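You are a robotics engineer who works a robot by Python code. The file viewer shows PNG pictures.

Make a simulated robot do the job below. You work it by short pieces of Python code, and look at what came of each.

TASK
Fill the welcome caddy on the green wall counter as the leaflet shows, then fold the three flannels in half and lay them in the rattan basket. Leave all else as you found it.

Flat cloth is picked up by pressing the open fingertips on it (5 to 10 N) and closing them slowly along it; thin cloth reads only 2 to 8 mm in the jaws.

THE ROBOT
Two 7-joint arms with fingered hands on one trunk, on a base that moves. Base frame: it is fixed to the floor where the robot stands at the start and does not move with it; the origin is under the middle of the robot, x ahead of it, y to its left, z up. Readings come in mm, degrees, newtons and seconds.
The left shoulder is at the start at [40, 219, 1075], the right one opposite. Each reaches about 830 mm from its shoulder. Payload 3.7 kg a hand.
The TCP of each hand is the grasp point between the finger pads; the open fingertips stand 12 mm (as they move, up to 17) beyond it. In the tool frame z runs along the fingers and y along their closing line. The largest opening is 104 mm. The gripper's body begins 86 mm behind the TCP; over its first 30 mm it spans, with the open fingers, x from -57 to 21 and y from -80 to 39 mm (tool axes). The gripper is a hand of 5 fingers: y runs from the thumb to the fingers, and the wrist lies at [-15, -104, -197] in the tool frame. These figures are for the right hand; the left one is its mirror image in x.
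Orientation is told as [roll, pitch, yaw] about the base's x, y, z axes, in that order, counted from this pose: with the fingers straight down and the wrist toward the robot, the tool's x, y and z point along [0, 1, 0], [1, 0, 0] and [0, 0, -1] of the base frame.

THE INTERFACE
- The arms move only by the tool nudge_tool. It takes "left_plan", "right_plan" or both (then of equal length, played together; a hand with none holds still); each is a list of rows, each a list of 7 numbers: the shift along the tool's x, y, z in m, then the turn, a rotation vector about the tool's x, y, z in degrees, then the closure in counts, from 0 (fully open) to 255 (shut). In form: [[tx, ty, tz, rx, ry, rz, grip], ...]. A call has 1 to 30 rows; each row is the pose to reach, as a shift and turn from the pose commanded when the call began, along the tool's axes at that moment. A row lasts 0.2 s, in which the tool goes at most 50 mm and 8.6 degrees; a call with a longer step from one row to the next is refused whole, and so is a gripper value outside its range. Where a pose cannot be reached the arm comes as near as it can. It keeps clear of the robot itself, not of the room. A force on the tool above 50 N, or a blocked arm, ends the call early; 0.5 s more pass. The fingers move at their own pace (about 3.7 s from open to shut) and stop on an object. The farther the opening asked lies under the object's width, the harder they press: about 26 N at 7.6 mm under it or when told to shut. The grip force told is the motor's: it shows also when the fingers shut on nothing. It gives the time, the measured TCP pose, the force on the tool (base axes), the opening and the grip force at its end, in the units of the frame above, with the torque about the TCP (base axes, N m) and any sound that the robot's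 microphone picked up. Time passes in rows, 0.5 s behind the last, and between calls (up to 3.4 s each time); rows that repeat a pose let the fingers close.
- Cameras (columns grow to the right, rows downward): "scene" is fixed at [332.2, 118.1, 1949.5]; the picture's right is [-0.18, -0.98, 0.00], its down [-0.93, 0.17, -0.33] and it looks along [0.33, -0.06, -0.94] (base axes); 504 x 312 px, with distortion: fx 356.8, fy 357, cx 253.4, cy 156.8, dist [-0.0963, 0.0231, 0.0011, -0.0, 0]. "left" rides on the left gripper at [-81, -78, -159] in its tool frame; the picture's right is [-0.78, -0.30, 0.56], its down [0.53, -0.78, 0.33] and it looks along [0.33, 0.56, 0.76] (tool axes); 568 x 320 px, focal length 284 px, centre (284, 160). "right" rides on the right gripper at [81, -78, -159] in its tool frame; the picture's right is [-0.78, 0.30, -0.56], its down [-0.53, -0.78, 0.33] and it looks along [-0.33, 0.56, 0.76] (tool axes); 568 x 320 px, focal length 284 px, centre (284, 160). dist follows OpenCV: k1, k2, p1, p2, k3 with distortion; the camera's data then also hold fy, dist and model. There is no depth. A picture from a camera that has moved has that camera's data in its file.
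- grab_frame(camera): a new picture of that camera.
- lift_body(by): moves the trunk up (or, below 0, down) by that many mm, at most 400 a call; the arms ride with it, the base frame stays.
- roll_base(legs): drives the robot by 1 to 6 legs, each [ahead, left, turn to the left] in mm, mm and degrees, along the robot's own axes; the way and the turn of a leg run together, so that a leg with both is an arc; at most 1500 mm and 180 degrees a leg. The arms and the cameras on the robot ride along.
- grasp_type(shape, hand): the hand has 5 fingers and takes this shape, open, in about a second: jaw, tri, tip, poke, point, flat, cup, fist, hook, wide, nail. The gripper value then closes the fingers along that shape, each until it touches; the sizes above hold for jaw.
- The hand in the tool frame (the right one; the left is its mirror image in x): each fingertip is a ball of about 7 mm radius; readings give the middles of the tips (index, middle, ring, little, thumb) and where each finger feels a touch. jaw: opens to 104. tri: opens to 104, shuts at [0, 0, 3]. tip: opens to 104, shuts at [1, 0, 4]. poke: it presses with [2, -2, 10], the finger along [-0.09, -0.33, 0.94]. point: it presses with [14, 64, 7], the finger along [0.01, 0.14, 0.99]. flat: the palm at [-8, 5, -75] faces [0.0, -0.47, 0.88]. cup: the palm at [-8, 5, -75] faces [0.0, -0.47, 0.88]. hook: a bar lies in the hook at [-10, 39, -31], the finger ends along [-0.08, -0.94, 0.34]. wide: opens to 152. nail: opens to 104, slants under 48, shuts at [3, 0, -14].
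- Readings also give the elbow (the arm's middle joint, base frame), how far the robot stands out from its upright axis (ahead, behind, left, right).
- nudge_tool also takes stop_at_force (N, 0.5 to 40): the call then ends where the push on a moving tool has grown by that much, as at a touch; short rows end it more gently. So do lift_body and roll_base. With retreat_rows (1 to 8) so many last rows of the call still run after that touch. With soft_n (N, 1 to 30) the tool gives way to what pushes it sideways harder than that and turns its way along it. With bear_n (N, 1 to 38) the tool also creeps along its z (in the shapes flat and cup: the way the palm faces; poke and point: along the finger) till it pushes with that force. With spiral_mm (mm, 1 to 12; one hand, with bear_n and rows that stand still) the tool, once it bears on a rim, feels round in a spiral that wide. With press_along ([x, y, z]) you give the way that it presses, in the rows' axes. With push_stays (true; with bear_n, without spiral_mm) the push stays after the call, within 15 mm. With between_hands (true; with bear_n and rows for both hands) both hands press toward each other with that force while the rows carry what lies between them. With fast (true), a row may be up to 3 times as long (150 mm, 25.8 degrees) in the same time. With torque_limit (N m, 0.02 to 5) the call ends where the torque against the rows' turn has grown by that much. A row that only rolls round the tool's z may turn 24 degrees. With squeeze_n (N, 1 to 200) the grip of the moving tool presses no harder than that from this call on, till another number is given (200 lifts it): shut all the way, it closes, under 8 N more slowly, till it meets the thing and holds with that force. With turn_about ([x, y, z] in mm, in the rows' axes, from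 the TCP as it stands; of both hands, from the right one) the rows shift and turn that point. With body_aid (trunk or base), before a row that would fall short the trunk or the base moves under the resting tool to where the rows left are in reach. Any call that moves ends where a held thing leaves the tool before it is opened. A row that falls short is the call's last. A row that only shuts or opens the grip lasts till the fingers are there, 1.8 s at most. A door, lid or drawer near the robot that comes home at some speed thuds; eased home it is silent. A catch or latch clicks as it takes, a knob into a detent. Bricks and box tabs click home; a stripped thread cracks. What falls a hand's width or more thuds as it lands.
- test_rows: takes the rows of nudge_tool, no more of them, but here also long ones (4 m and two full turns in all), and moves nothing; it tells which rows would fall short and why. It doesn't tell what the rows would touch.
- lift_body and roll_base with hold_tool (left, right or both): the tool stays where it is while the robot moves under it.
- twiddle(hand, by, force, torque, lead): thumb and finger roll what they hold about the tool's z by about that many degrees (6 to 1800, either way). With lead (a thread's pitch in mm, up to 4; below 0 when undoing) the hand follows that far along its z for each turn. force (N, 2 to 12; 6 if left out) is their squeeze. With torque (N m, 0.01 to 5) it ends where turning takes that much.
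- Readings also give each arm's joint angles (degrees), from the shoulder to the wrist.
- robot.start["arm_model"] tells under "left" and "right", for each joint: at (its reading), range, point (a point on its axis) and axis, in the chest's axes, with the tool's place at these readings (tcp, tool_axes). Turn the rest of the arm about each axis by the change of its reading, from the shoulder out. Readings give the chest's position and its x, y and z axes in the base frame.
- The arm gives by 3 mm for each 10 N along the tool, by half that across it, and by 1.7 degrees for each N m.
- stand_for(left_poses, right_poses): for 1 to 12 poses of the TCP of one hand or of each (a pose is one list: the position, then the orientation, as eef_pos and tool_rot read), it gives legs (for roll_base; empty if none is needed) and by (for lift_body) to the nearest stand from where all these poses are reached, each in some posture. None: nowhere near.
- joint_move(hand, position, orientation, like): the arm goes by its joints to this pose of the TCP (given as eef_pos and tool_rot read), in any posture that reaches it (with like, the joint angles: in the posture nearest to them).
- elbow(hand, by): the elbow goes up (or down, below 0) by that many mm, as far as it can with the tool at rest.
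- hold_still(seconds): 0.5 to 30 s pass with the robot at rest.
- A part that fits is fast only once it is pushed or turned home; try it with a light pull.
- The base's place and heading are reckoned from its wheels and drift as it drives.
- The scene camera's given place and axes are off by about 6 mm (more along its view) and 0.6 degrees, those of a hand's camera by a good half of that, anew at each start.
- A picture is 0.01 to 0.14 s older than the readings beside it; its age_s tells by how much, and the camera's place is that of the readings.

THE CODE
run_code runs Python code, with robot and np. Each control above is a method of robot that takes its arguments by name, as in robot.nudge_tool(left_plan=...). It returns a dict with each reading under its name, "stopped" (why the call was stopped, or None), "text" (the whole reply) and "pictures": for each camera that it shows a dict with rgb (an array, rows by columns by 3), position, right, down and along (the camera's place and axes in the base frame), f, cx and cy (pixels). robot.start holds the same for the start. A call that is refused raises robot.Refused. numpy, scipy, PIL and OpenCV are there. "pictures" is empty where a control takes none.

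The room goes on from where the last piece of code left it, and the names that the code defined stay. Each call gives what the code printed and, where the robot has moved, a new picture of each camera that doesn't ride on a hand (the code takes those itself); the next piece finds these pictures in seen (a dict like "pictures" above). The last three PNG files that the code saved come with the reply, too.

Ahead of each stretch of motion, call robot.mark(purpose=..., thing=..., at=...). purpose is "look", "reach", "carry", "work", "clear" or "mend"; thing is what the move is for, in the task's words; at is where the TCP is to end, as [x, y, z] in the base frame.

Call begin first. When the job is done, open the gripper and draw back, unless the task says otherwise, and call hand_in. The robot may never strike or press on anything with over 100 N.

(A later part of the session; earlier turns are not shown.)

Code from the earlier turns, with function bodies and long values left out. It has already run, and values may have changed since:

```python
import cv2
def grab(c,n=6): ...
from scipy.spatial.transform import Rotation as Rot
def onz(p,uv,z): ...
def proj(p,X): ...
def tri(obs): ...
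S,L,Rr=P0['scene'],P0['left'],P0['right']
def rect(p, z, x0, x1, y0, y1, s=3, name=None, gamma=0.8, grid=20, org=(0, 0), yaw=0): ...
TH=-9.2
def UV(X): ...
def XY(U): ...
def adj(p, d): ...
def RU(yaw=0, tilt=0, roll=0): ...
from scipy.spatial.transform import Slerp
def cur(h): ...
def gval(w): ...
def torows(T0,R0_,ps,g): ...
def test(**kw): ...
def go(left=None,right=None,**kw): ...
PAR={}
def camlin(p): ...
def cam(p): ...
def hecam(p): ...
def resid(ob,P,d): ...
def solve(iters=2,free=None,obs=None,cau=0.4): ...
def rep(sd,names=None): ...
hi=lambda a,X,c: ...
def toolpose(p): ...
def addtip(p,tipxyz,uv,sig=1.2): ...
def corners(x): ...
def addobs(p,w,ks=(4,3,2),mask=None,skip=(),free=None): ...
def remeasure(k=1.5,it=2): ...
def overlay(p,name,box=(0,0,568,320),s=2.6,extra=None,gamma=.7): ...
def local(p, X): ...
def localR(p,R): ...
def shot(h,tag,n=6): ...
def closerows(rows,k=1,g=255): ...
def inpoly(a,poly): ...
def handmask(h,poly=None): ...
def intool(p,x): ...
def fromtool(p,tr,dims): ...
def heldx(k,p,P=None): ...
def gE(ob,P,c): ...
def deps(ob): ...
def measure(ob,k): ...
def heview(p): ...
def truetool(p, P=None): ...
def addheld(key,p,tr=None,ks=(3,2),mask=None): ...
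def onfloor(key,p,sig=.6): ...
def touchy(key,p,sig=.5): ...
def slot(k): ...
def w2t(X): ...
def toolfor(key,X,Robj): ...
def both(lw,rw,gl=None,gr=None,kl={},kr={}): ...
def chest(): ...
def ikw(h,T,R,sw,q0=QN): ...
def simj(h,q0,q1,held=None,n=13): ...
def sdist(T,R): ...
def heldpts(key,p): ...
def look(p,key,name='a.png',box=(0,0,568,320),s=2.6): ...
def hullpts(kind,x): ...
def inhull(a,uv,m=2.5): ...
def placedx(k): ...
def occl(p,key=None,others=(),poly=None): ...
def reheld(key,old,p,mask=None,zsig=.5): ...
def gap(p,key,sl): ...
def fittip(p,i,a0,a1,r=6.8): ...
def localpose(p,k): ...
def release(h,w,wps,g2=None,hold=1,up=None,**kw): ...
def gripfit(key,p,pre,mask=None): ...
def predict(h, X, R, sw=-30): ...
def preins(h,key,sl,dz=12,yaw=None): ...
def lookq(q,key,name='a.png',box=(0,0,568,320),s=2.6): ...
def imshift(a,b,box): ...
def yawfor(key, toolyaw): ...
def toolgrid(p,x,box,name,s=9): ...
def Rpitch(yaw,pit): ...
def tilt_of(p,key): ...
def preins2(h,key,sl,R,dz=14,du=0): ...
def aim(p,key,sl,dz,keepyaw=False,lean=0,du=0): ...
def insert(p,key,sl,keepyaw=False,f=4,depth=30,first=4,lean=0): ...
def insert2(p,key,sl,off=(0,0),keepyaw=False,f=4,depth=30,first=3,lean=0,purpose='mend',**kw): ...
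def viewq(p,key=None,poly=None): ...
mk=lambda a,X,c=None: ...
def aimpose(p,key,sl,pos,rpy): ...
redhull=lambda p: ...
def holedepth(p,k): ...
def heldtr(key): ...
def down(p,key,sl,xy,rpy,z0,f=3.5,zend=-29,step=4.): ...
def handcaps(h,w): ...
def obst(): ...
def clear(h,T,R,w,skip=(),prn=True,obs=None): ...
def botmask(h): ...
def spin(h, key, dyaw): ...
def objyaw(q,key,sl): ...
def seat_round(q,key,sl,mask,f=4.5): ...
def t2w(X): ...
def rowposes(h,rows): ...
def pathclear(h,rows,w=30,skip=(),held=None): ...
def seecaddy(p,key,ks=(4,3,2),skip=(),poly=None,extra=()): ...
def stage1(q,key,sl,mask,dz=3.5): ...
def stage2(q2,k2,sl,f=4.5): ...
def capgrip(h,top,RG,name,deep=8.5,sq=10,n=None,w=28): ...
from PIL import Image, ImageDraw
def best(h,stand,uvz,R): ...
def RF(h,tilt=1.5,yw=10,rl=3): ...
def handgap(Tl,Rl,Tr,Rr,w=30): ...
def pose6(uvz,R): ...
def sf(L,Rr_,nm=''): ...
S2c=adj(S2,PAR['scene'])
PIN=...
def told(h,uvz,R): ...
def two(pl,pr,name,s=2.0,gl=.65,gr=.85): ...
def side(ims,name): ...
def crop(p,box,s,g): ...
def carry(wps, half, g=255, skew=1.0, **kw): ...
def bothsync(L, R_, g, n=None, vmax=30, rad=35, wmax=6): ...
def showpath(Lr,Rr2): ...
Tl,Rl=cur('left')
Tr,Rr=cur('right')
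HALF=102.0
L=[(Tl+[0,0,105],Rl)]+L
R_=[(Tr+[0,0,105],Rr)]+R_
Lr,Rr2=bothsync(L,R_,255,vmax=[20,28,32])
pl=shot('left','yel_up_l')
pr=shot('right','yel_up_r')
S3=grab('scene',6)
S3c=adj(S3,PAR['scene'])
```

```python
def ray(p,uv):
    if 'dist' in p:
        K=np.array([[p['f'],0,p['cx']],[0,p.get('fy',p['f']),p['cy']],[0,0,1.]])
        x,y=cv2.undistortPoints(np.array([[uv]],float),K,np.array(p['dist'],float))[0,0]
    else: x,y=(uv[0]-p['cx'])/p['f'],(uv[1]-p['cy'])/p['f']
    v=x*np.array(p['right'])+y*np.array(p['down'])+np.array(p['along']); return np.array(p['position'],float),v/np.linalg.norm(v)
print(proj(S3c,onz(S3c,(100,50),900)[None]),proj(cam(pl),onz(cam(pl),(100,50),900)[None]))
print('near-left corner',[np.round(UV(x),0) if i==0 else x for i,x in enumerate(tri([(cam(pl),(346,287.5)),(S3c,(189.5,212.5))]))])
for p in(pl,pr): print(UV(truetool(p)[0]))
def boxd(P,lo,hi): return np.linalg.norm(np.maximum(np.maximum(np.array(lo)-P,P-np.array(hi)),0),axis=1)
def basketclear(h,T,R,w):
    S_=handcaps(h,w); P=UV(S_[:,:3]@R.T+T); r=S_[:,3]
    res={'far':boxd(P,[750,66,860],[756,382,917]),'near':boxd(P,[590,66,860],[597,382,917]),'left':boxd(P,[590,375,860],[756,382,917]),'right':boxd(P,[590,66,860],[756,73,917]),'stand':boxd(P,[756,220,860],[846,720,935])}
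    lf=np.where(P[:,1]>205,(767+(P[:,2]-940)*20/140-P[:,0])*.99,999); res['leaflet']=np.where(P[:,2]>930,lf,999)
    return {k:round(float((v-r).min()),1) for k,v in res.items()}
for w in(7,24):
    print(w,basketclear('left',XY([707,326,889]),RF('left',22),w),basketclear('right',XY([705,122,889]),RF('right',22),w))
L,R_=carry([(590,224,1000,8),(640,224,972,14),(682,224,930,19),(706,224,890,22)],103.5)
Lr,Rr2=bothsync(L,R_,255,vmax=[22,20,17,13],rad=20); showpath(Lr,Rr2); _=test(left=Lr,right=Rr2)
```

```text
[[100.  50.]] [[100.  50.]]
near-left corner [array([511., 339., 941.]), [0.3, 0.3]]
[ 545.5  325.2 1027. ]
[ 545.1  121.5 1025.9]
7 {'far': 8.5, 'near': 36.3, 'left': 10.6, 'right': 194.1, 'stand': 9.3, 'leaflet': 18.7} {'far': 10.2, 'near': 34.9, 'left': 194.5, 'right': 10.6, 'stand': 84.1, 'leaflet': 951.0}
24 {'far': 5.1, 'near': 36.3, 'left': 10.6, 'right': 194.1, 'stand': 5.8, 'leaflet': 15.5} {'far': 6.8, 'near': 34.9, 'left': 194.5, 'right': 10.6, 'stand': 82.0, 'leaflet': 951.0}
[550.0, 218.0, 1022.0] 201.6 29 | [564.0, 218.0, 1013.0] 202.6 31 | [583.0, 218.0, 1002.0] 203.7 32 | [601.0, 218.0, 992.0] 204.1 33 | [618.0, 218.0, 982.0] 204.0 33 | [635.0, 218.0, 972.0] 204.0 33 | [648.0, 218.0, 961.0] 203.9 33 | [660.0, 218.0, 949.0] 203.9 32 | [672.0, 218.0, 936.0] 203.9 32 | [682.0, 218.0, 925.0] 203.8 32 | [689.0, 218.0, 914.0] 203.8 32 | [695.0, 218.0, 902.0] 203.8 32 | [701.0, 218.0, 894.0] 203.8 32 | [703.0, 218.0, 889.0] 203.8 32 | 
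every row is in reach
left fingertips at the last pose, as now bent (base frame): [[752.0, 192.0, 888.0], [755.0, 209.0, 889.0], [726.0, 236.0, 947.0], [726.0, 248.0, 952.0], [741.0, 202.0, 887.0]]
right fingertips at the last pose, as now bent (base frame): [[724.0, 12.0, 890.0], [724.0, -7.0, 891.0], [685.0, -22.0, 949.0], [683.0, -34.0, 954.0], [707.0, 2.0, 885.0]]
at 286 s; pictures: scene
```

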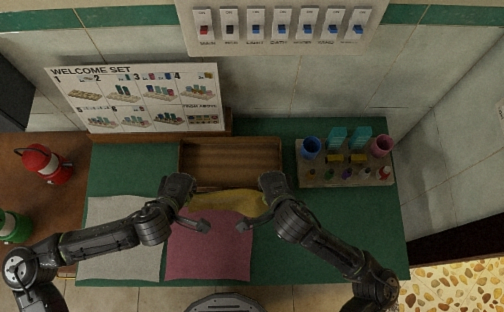

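```python
L,R_=carry([(540,224,995,5),(600,224,988,9),(650,224,965,15),(684,224,928,20),(705,224,890,22)],103.5)
Lr,Rr2=bothsync(L,R_,255,vmax=[20,24,20,17,13],rad=20); showpath(Lr,Rr2); t_=test(left=Lr,right=Rr2)
assert 'every row is in reach' in t_['text']
robot.mark(purpose='carry',thing='lay the folded yellow flannel in the rattan basket',at=L[-1][0].tolist())
r=go(left=Lr,right=Rr2)
pl=shot('left','yel_in_l'); pr=shot('right','yel_in_r'); two(pl,pr,'a.png'); camlin(pl); camlin(pr)
for p in(pl,pr): print(UV(truetool(p)[0]))
S3=grab('scene',6); crop(S3,(150,110,320,230),7,.7).save('b.png')
```

```text
[541.0, 218.0, 1019.0] 201.9 30 | [540.0, 219.0, 1005.0] 203.3 32 | [551.0, 219.0, 994.0] 204.2 33 | [573.0, 219.0, 991.0] 204.2 33 | [596.0, 218.0, 987.0] 204.1 33 | [615.0, 218.0, 979.0] 204.0 33 | [633.0, 218.0, 971.0] 204.0 33 | [649.0, 218.0, 962.0] 203.9 33 | [661.0, 218.0, 950.0] 203.9 32 | [672.0, 218.0, 937.0] 203.9 32 | [682.0, 218.0, 925.0] 203.9 32 | [689.0, 218.0, 914.0] 203.8 32 | [695.0, 218.0, 902.0] 203.8 32 | [700.0, 218.0, 894.0] 203.8 32 | [702.0, 218.0, 889.0] 203.8 32 | 
every row is in reach
left fingertips at the last pose, as now bent (base frame): [[751.0, 192.0, 888.0], [754.0, 209.0, 889.0], [725.0, 236.0, 947.0], [725.0, 249.0, 952.0], [740.0, 203.0, 887.0]]
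right fingertips at the last pose, as now bent (base frame): [[723.0, 12.0, 890.0], [723.0, -7.0, 891.0], [684.0, -22.0, 949.0], [682.0, -34.0, 954.0], [706.0, 2.0, 885.0]]
t 289.3 stopped None base [70.4, 278.4, -9.0] chest [73.1, 279.5, 1140.3]
left [742.9, 203.5, 887.6] UV [700.8 319.7 887.6] [0.8, -21.9, -20.1] F [-0.8, -0.8, 0.8] M [0.08, -0.03, 0.15] w 7.0 gf 20.7
   q [77.1, 20.5, -89.8, 77.4, 24.0, -50.4, 70.7] elbowUV [ 360.6  599.4 1073.1] tips [[-8.1, 12.4, 4.3], [8.7, 8.8, 1.7], [25.6, -4.2, -64.4], [37.3, -5.7, -71.2], [-2.2, -2.2, 0.5]]
right [712.6, 3.1, 890.5] UV [702.9 117.  890.5] [-0.9, -22.5, 1.5] F [-1.8, 1.0, 0.3] M [-0.09, -0.17, -0.09] w 6.4 gf 19.4
   q [53.8, 32.6, -51.7, 83.9, 25.9, -49.5, 35.9] elbowUV [294.2 -89.2 987.9] tips [[8.6, 10.0, 3.7], [-10.5, 10.0, 3.4], [-25.2, -3.5, -65.0], [-37.1, -4.7, -70.3], [-0.1, -8.0, 1.4]]
  | left joints allow a turn about the tool's z of: [30.0, -90.0] | right joints allow a turn about the tool's z of: [120.0, -90.0]
[705.3 327.5 889.9]
[703.9 121.8 890.1]
at 289 s; pictures: scene, a.png, b.png
```

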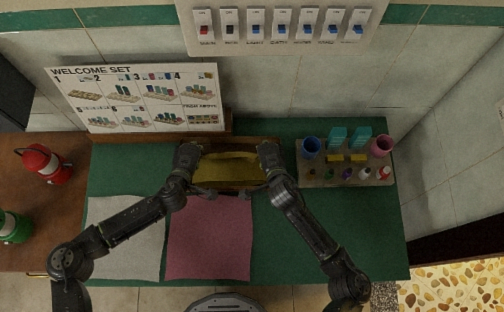

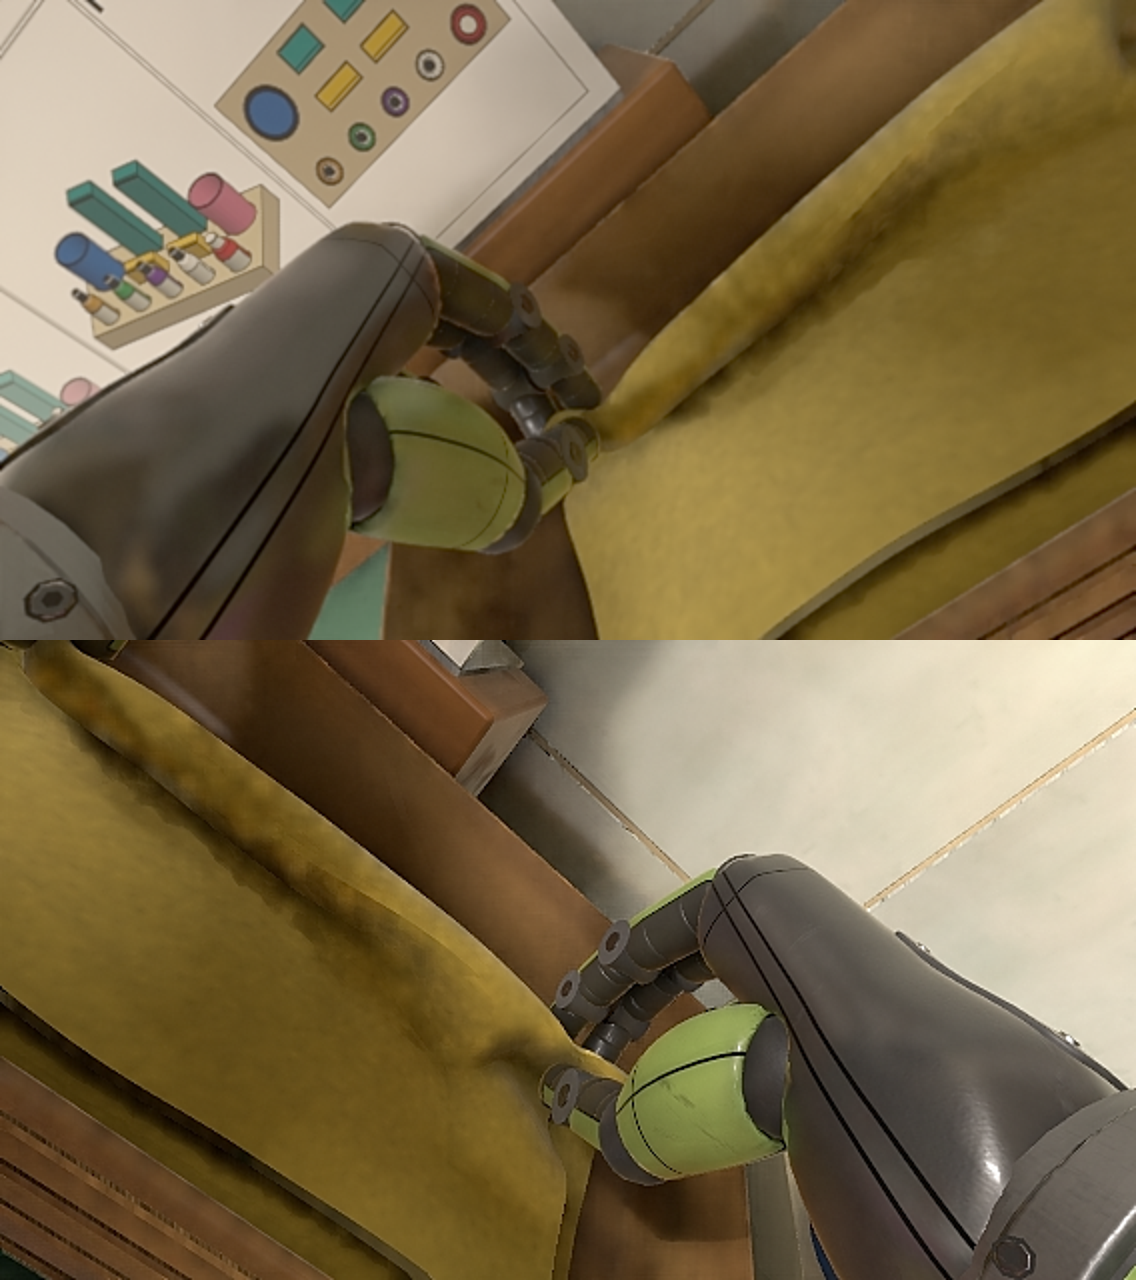

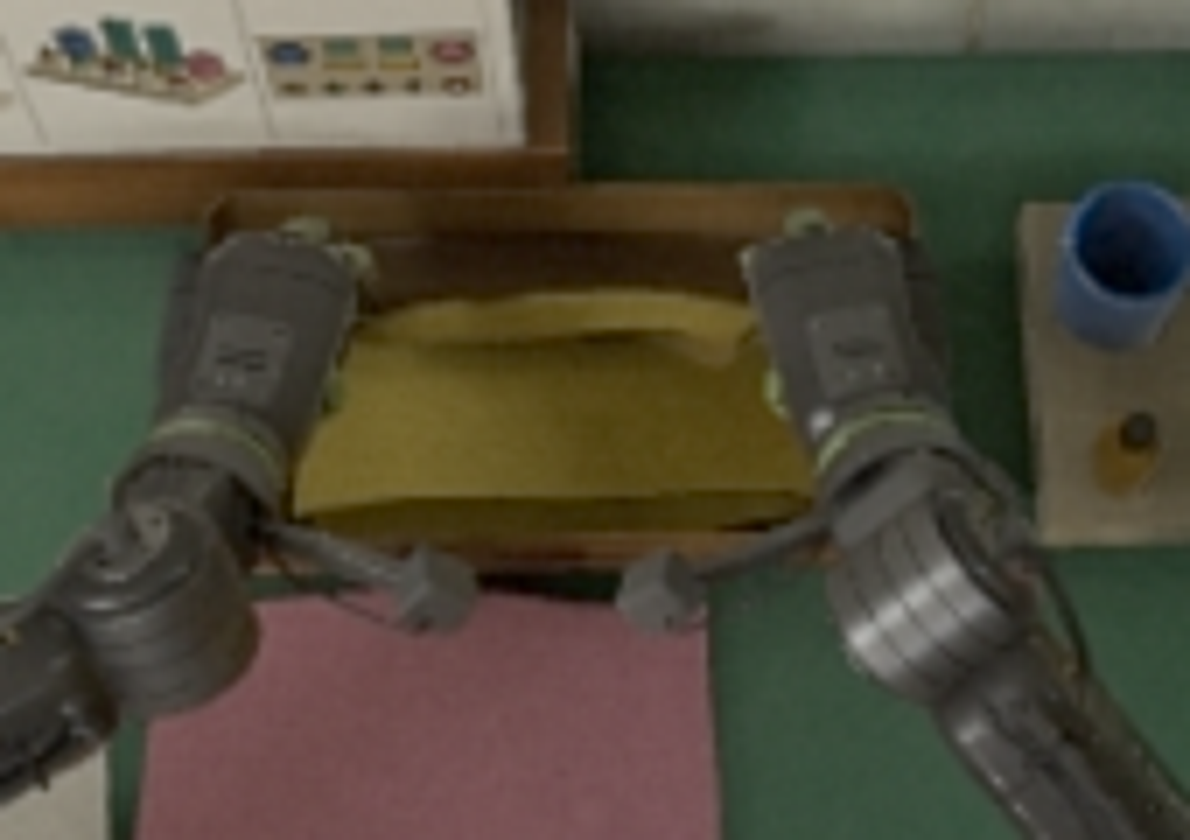

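```python
S3c=adj(S3,PAR['scene'])
rect(S3c,874,570,780,50,400,4,'a.png',0.6,20,(0,0),TH)
a=rect(cam(pl),874,570,780,50,400,3,None,0.6,20,(0,0),TH); b=rect(cam(pr),874,570,780,50,400,3,None,0.65,20,(0,0),TH)
def stack(ims,name):
    o=Image.new('RGB',(max(i.width for i in ims),sum(i.height for i in ims))); y=0
    for i in ims: o.paste(i,(0,y)); y+=i.height
    o.save(name)
stack([a,b],'b.png'); print(UV(cam(pl)['position']),UV(cam(pr)['position']))
```

```text
[ 562.2  266.3 1004.2] [ 555.1  180.9 1005.4]
at 289 s; pictures: a.png, b.png
```

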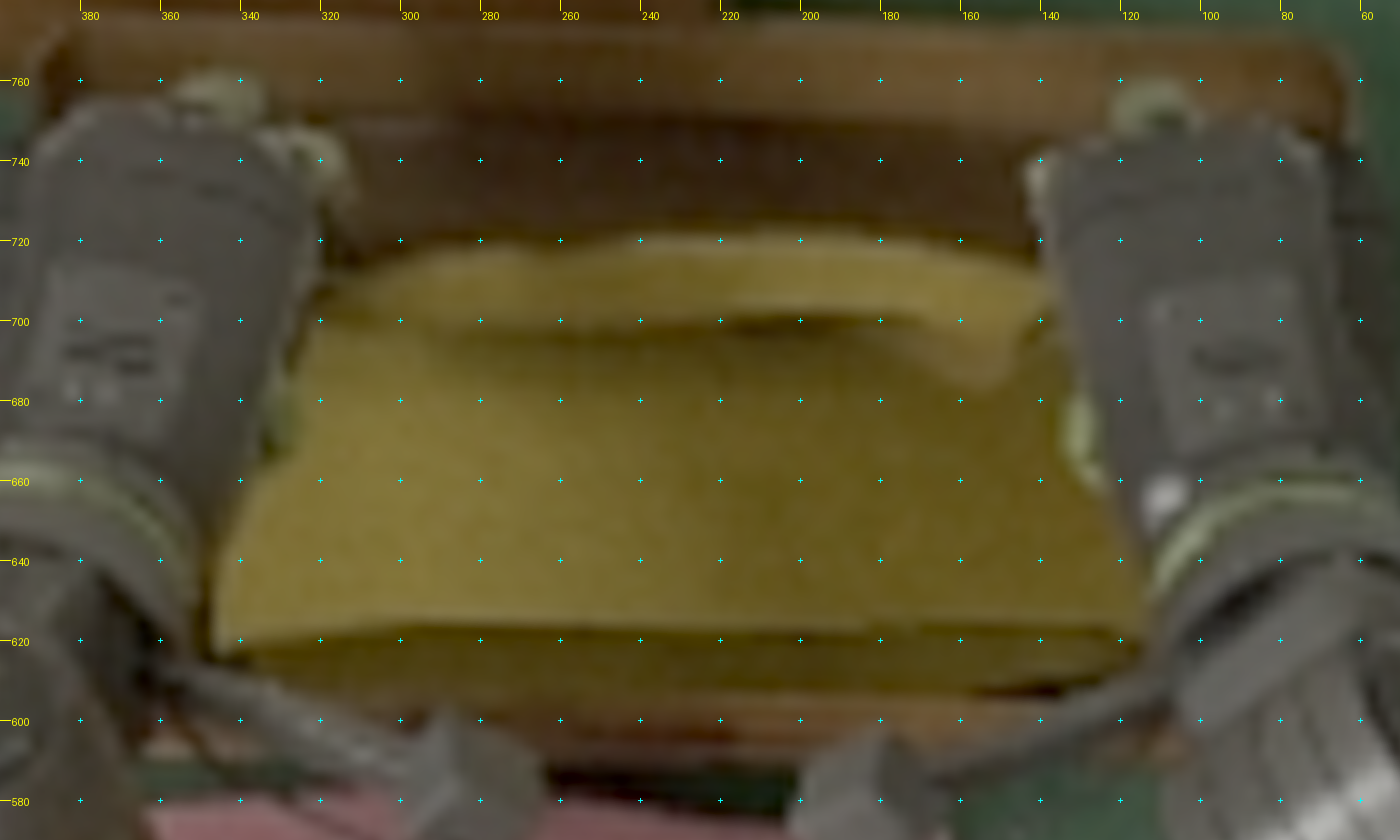

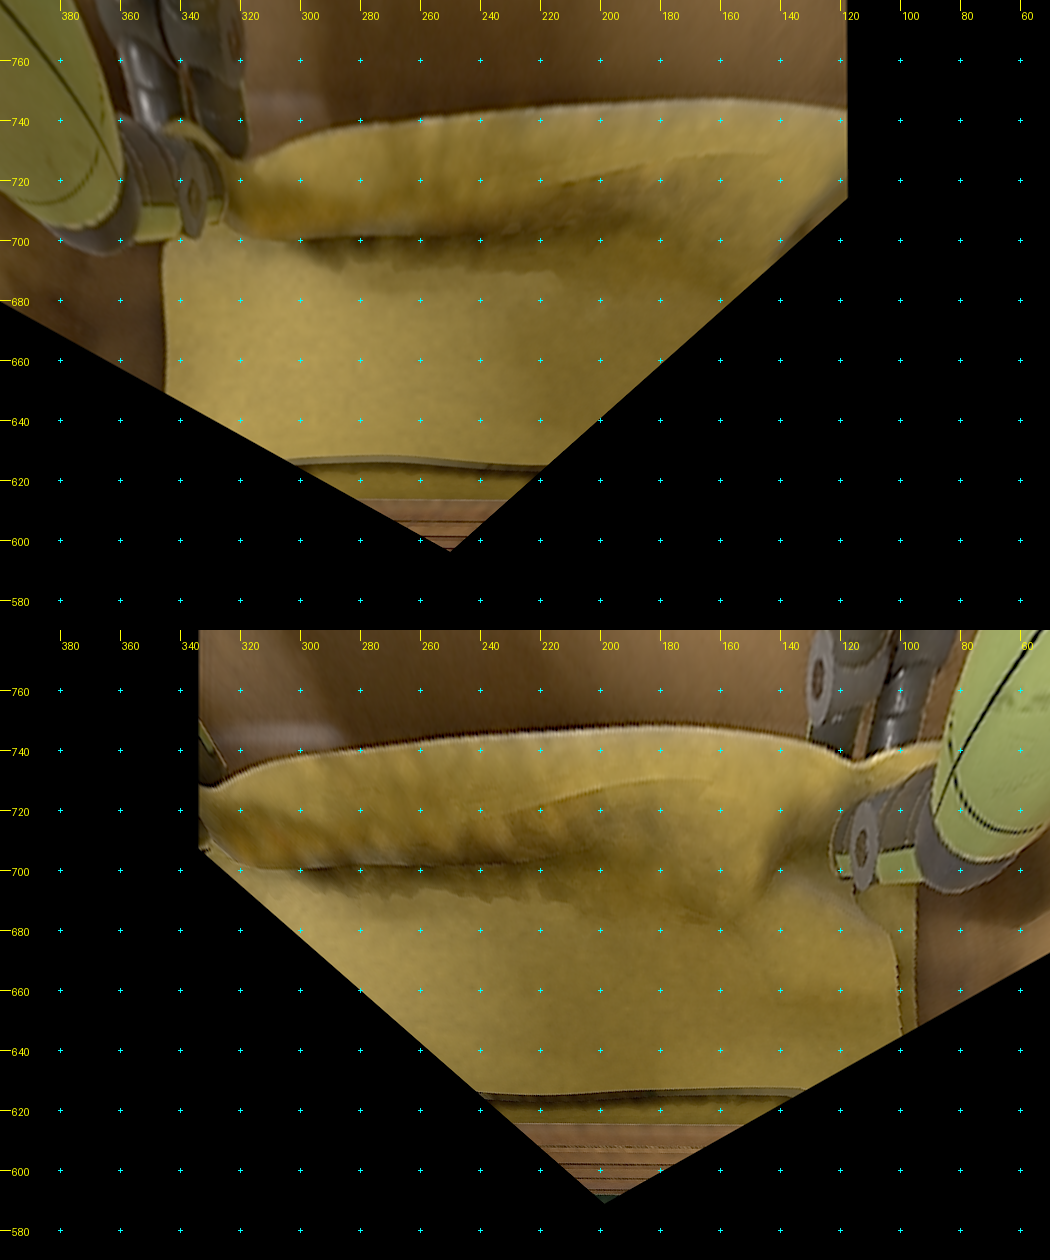

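```python
def letgo(du=8,dz=4,w=26,up=62):
    out=[]
    for h in('left','right'):
        T0,R0_=cur(h); o=lambda a,b:(T0+XY([a,0,b]),R0_)
        ps=[o(du*.5,dz*.4),o(du,dz),o(du,dz),o(du+1,dz+6),o(du+1,dz+18),o(du-1,dz+36),o(du-6,dz+up-10),o(du-10,dz+up)]
        out.append(torows(T0,R0_,ps,[255,255]+[gval(w)]*6))
    return out
Lr,Rr2=letgo()
for h,rw in(('left',Lr),('right',Rr2)): print([min(basketclear(h,t2w(T),R,26).items(),key=lambda a:a[1]) for T,R in rowposes(h,rw)])
robot.mark(purpose='clear',thing='yellow flannel in the rattan basket',at=rowposes('left',Lr)[-1][0].tolist())
r=go(left=Lr,right=Rr2)
pl=shot('left','yel_rel_l'); pr=shot('right','yel_rel_r'); two(pl,pr,'a.png'); camlin(pl); camlin(pr)
S3=grab('scene',6); S3c=adj(S3,PAR['scene']); rect(S3c,874,570,780,50,400,4,'b.png',0.6,20,(0,0),TH)
```

```text
[('far', 4.2), ('stand', 0.9), ('stand', 0.9), ('stand', 1.6), ('stand', 5.9), ('stand', 14.5), ('leaflet', 24.3), ('leaflet', 29.7)]
[('far', 3.3), ('far', 0.4), ('far', 0.4), ('far', 1.6), ('far', 6.2), ('far', 17.2), ('far', 33.1), ('far', 43.7)]
t 291.9 stopped None base [70.4, 278.4, -9.0] chest [73.1, 279.1, 1139.6]
left [741.1, 203.8, 953.9] UV [699.  319.7 953.9] [0.9, -21.9, -20.2] F [-0.5, -0.5, 0.0] M [0.06, -0.04, 0.13] w 26.2 gf 0.0
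   q [84.3, 21.8, -88.8, 81.3, 32.4, -55.0, 66.8] elbowUV [ 364.9  606.  1111. ] tips [[-8.8, 19.4, 4.2], [8.7, 19.4, 3.6], [25.3, -7.9, -55.2], [35.8, -7.9, -62.4], [-0.1, -21.2, 3.4]]
right [710.8, 3.0, 956.2] UV [701.2 116.6 956.2] [-0.9, -22.4, 1.4] F [-0.9, 0.7, 0.4] M [-0.08, -0.07, -0.07] w 25.9 gf 0.0
   q [59.9, 33.6, -50.0, 87.4, 31.5, -57.6, 33.8] elbowUV [ 306.9  -94.1 1014.9] tips [[7.3, 20.7, 3.8], [-8.3, 19.4, 3.4], [-24.6, -6.7, -55.3], [-35.3, -8.9, -62.4], [0.4, -21.0, 1.8]]
  | left joints allow a turn about the tool's z of: [30.0, -90.0] | right joints allow a turn about the tool's z of: [120.0, -100.0]
at 292 s; pictures: scene, a.png, b.png
```

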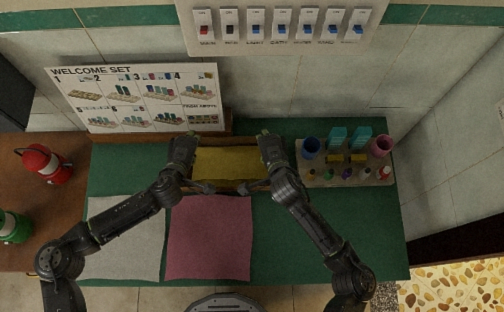

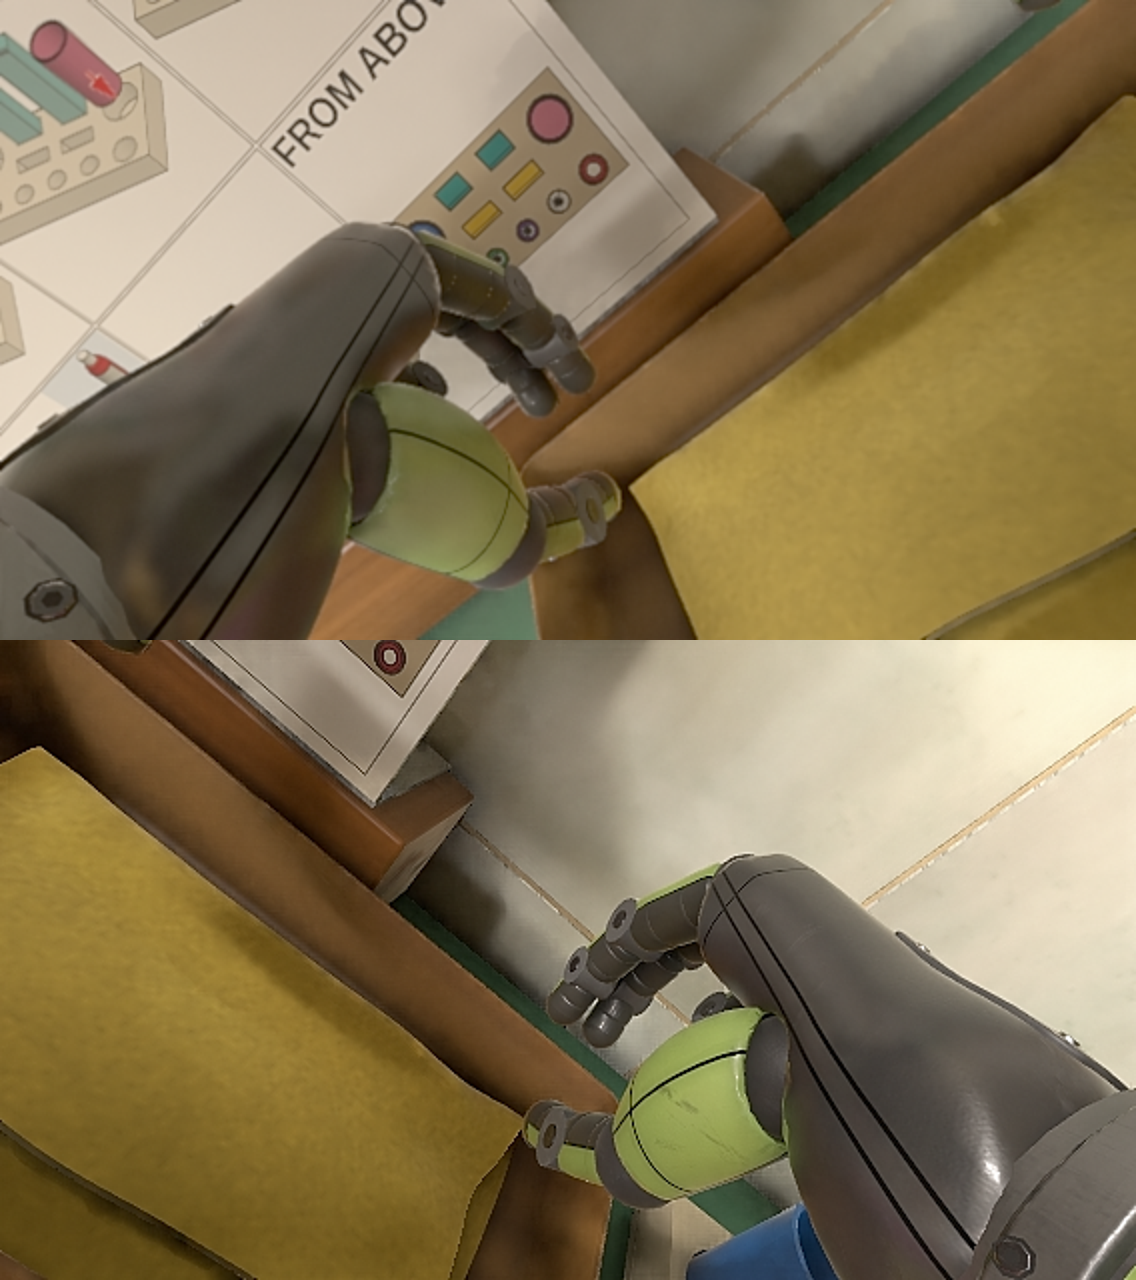

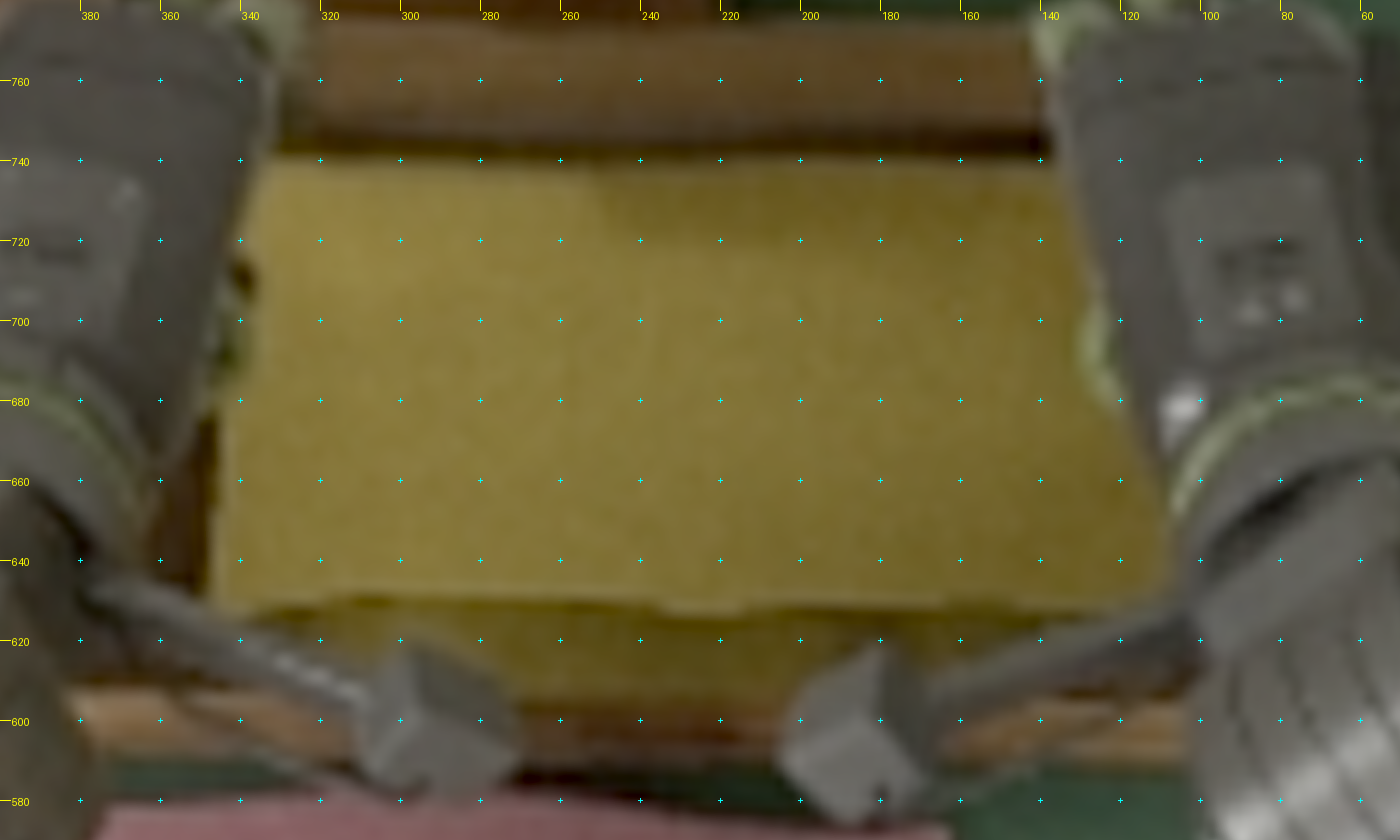

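```python
a=rect(cam(pl),875,570,780,50,400,3.4,None,0.6,20,(0,0),TH); b=rect(cam(pr),875,570,780,50,400,3.4,None,0.65,20,(0,0),TH)
stack([a,b],'a.png'); print(UV(cam(pl)['position']),UV(cam(pr)['position']))
```

```text
[ 560.   266.2 1070.5] [ 553.6  180.6 1071.3]
at 292 s; pictures: a.png
```

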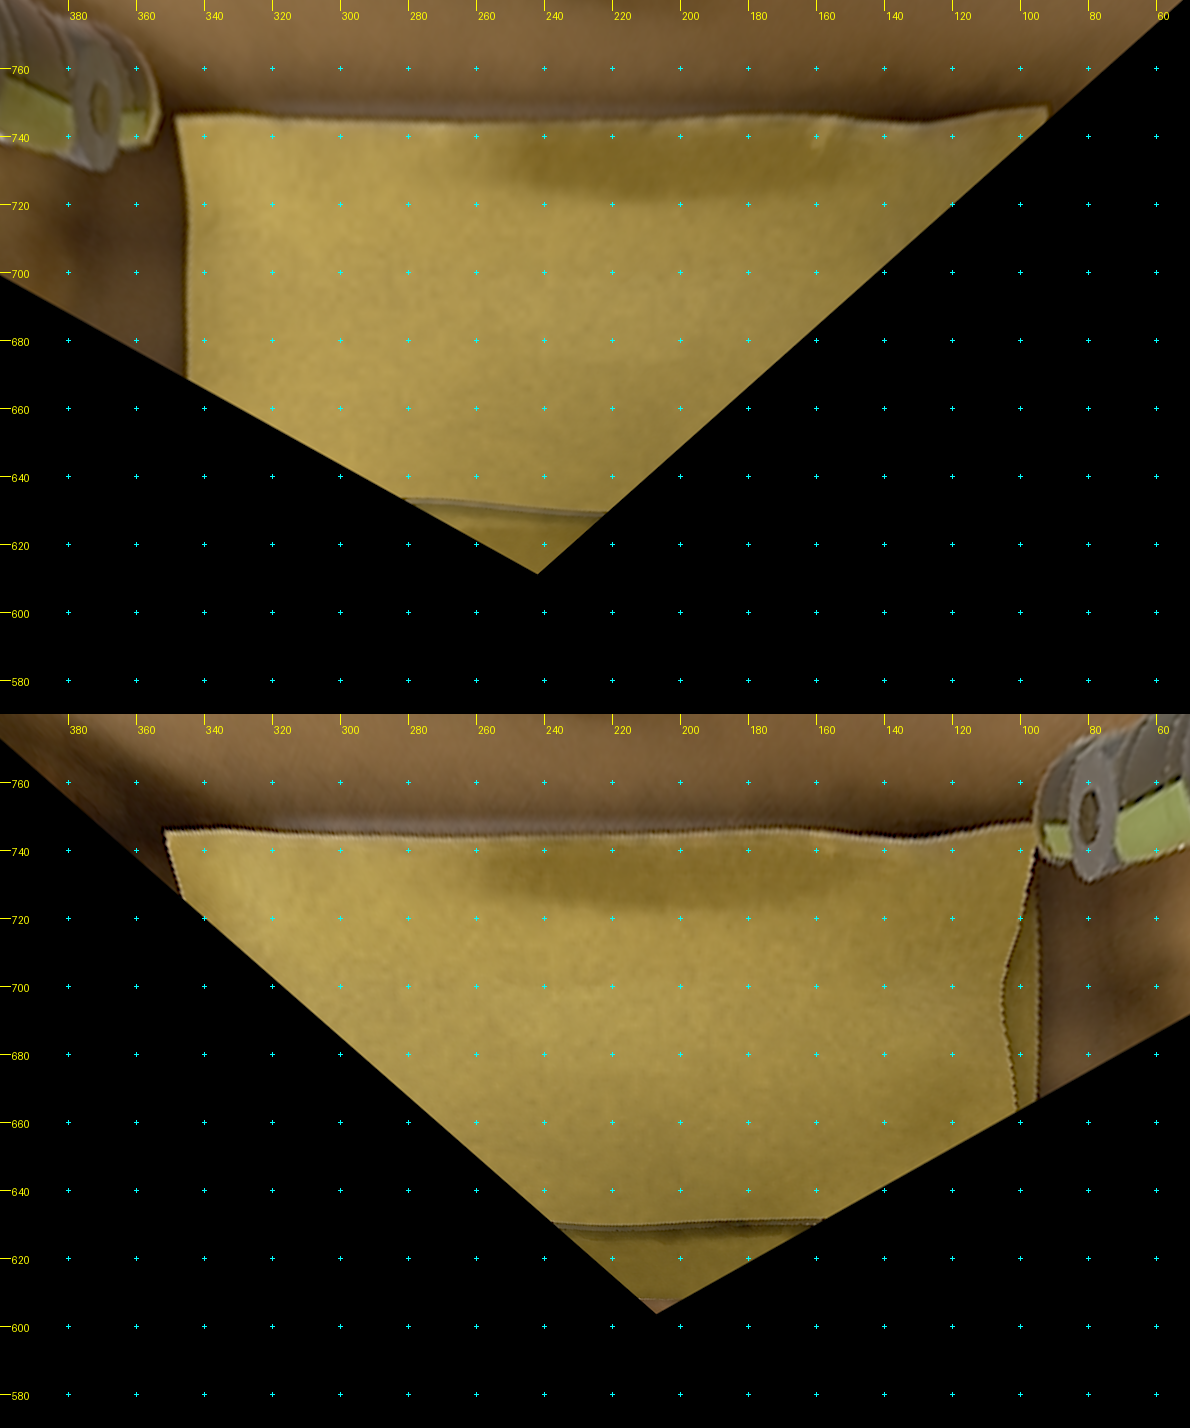

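```python
def edges(pc,v,z=866):
    # near and far edge of a flannel along u at this v (green counter against cloth)
    us=np.arange(312,592,.5); out=[]
    pts=np.array([XY([u,v+dv,z]) for dv in(-3,0,3) for u in us]); uv=proj(pc,pts).astype(np.float32)
    a=cv2.remap(np.asarray(pc['rgb']).astype(np.float32),uv[None,:,0],uv[None,:,1],cv2.INTER_LINEAR)[0].reshape(3,-1,3).mean(0)[:,0]
    g=np.gradient(cv2.GaussianBlur(a[None],(0,0),2)[0]); n=us<350; f=us>560
    return us[n][np.argmax(g[n])],us[f][np.argmin(g[f])]
for v in(183,240,290,340,393): print('pink',v,edges(S3c,v))
for v in(449,500,555,610,656): print('white',v,edges(cam(S),v),edges(S3c,v))
for v in(-82,25,127): print('yellow',v,edges(S2c,v))
rect(S3c,866,300,620,140,700,2.6,'a.png',0.65,20,(0,0),TH)
```

```text
pink 183 (np.float64(323.0), np.float64(573.0))
pink 240 (np.float64(330.0), np.float64(580.0))
pink 290 (np.float64(331.0), np.float64(581.5))
pink 340 (np.float64(332.5), np.float64(582.5))
pink 393 (np.float64(332.5), np.float64(567.5))
white 449 (np.float64(329.0), np.float64(576.0)) (np.float64(325.5), np.float64(575.5))
white 500 (np.float64(332.5), np.float64(580.0)) (np.float64(333.0), np.float64(587.5))
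white 555 (np.float64(332.0), np.float64(587.5)) (np.float64(332.0), np.float64(587.5))
white 610 (np.float64(335.0), np.float64(582.5)) (np.float64(335.0), np.float64(582.5))
white 656 (np.float64(334.5), np.float64(583.0)) (np.float64(334.5), np.float64(583.0))
yellow -82 (np.float64(325.5), np.float64(572.0))
yellow 25 (np.float64(329.0), np.float64(581.5))
yellow 127 (np.float64(330.0), np.float64(578.0))
at 292 s; pictures: a.png
```

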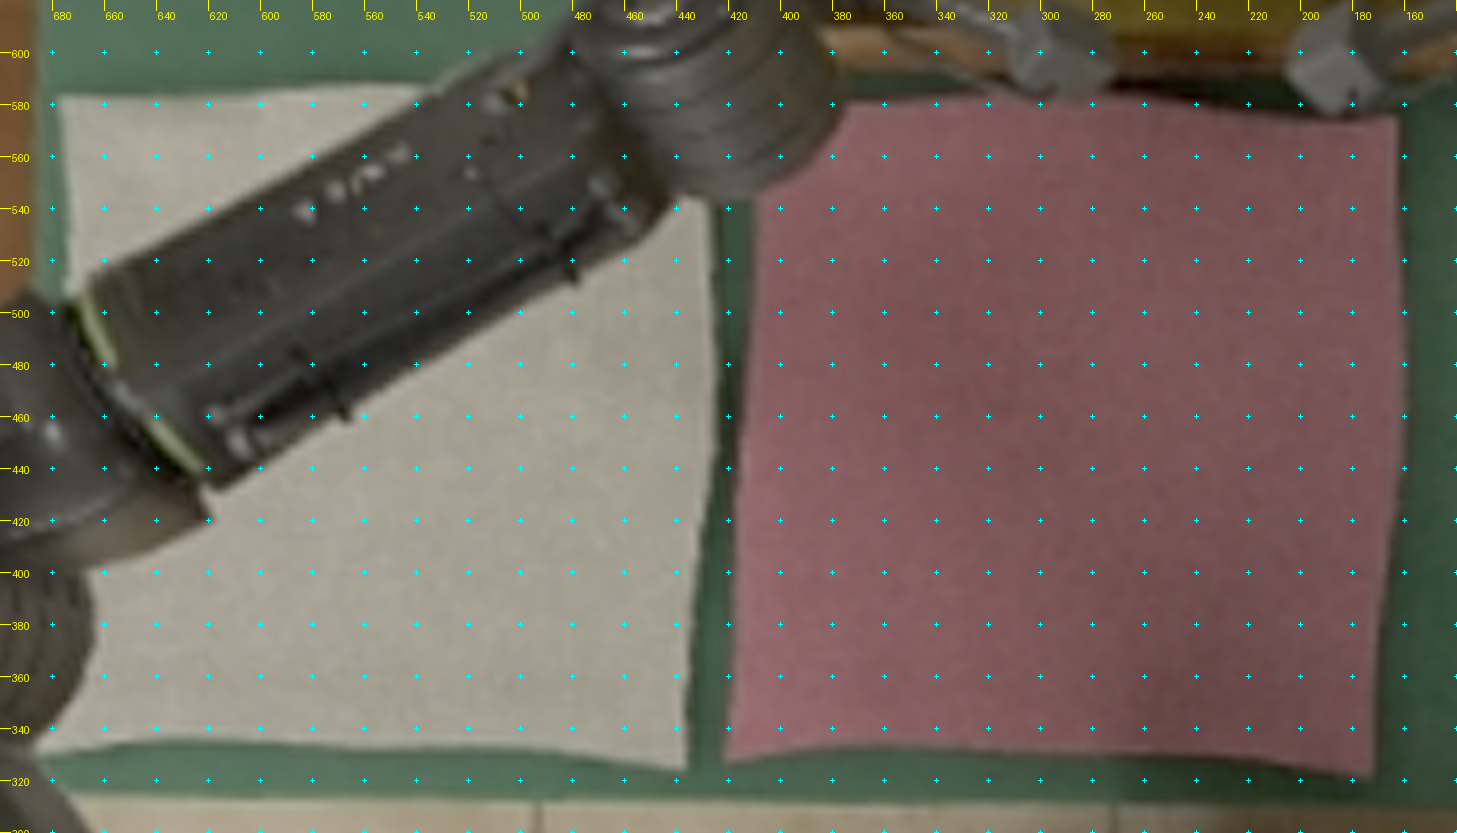

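```python
def RF(h,tilt=0.6,yw=6,rl=3): return RU(-yw,tilt,-rl) if h=='left' else RU(yw,tilt,rl)
PIN['pink']={'left':(462,391),'right':(455,183)}; PIN['white']={'left':(464.5,656),'right':(457,448)}
def tohover(nm,via,vmax):
    P=PIN[nm]; mid=(P['left'][1]+P['right'][1])/2
    L,R_=carry(via,104)
    L+=[told('left',[P['left'][0]+8,P['left'][1]-.08*(mid-224),915],RF('left',2)),told('left',[*P['left'],882],RF('left'))]
    R_+=[told('right',[P['right'][0]+8,P['right'][1]-.08*(mid-224),915],RF('right',2)),told('right',[*P['right'],882],RF('right'))]
    Lr,Rr2=bothsync(L,R_,gval(50),vmax=vmax,rad=30); return Lr,Rr2,L,R_
Lr,Rr2,L,R_=tohover('pink',[(560,262,962,10)],[34,34,18]); showpath(Lr,Rr2); t_=test(left=Lr,right=Rr2)
for h,rw in(('left',Lr),('right',Rr2)): print([min(basketclear(h,t2w(T),R,50).items(),key=lambda a:a[1]) for T,R in rowposes(h,rw)])
```

```text
[687.0, 222.0, 956.0] 203.3 30 | [662.0, 229.0, 957.0] 203.6 28 | [628.0, 238.0, 958.0] 204.1 25 | [595.0, 247.0, 960.0] 204.6 22 | [562.0, 255.0, 959.0] 205.0 20 | [532.0, 262.0, 949.0] 205.2 20 | [502.0, 269.0, 934.0] 205.2 20 | [474.0, 275.0, 919.0] 205.2 20 | [461.0, 279.0, 902.0] 205.2 20 | [458.0, 281.0, 889.0] 205.2 20 | [456.0, 282.0, 882.0] 205.2 20 | 
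every row is in reach
left fingertips at the last pose, as now bent (base frame): [[530.0, 293.0, 878.0], [535.0, 310.0, 878.0], [513.0, 336.0, 934.0], [515.0, 347.0, 941.0], [493.0, 312.0, 878.0]]
right fingertips at the last pose, as now bent (base frame): [[498.0, 111.0, 880.0], [497.0, 94.0, 879.0], [468.0, 77.0, 936.0], [466.0, 66.0, 943.0], [456.0, 106.0, 879.0]]
[('leaflet', 36.6), ('near', 36.8), ('near', 21.8), ('near', 32.7), ('near', 36.1), ('near', 32.1), ('near', 42.9), ('near', 58.3), ('near', 65.1), ('near', 67.2), ('near', 68.9)]
[('right', 45.5), ('near', 40.0), ('near', 24.1), ('near', 32.7), ('near', 38.6), ('near', 33.3), ('near', 44.6), ('near', 60.8), ('near', 67.3), ('near', 68.8), ('near', 70.3)]
at 292 s; pictures: scene
```

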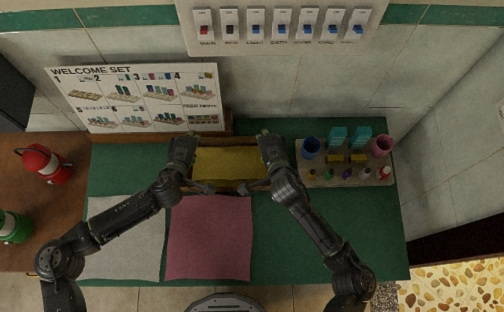

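```python
robot.mark(purpose='reach',thing='pink flannel',at=L[-1][0].tolist())
r=go(left=Lr,right=Rr2)
pl=shot('left','pk_pre_l'); pr=shot('right','pk_pre_r'); camlin(pl); camlin(pr)
for p in(pl,pr): print(UV(truetool(p)[0]))
a=rect(cam(pl),866,300,620,130,450,2.4,None,0.65,20,(0,0),TH); b=rect(cam(pr),866,300,620,130,450,2.4,None,0.8,20,(0,0),TH); side([a,b],'a.png')
S3=grab('scene',8); S3c=adj(S3,PAR['scene']); rect(S3c,874,570,780,50,400,4,'b.png',0.6,20,(0,0),TH)
```

```text
t 295.1 stopped None base [70.4, 278.4, -9.0] chest [71.8, 280.3, 1139.8]
left [512.8, 307.2, 880.9] UV [457.1 385.2 880.9] [-3.6, -0.6, -15.5] F [0.0, -0.1, 0.1] M [0.03, 0.01, 0.02] w 48.0 gf 0.1
   q [78.1, 43.9, -90.6, 127.5, 41.0, -78.2, 83.3] elbowUV [ 301.   712.2 1090.1] tips [[-8.6, 31.6, 3.5], [9.0, 32.5, 2.9], [25.3, -7.9, -55.2], [35.8, -7.9, -62.4], [0.1, -33.3, 2.4]]
right [477.4, 104.0, 882.9] UV [454.6 179.  882.9] [2.9, -1.2, -3.6] F [-0.5, 0.0, 0.5] M [-0.02, -0.03, -0.01] w 48.0 gf 0.0
   q [47.1, 38.6, -55.5, 129.0, 31.5, -94.1, 62.4] elbowUV [ 260.9 -115.7  973. ] tips [[7.7, 31.9, 3.4], [-8.7, 32.6, 4.4], [-24.6, -6.7, -55.3], [-35.3, -8.9, -62.4], [-0.3, -32.6, 2.7]]
  | left joints allow a turn about the tool's z of: [230.0, -100.0] | right joints allow a turn about the tool's z of: [90.0, -240.0]
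[461.3 391.4 882.2]
[455.1 182.5 882.6]
at 295 s; pictures: scene, a.png, b.png
```

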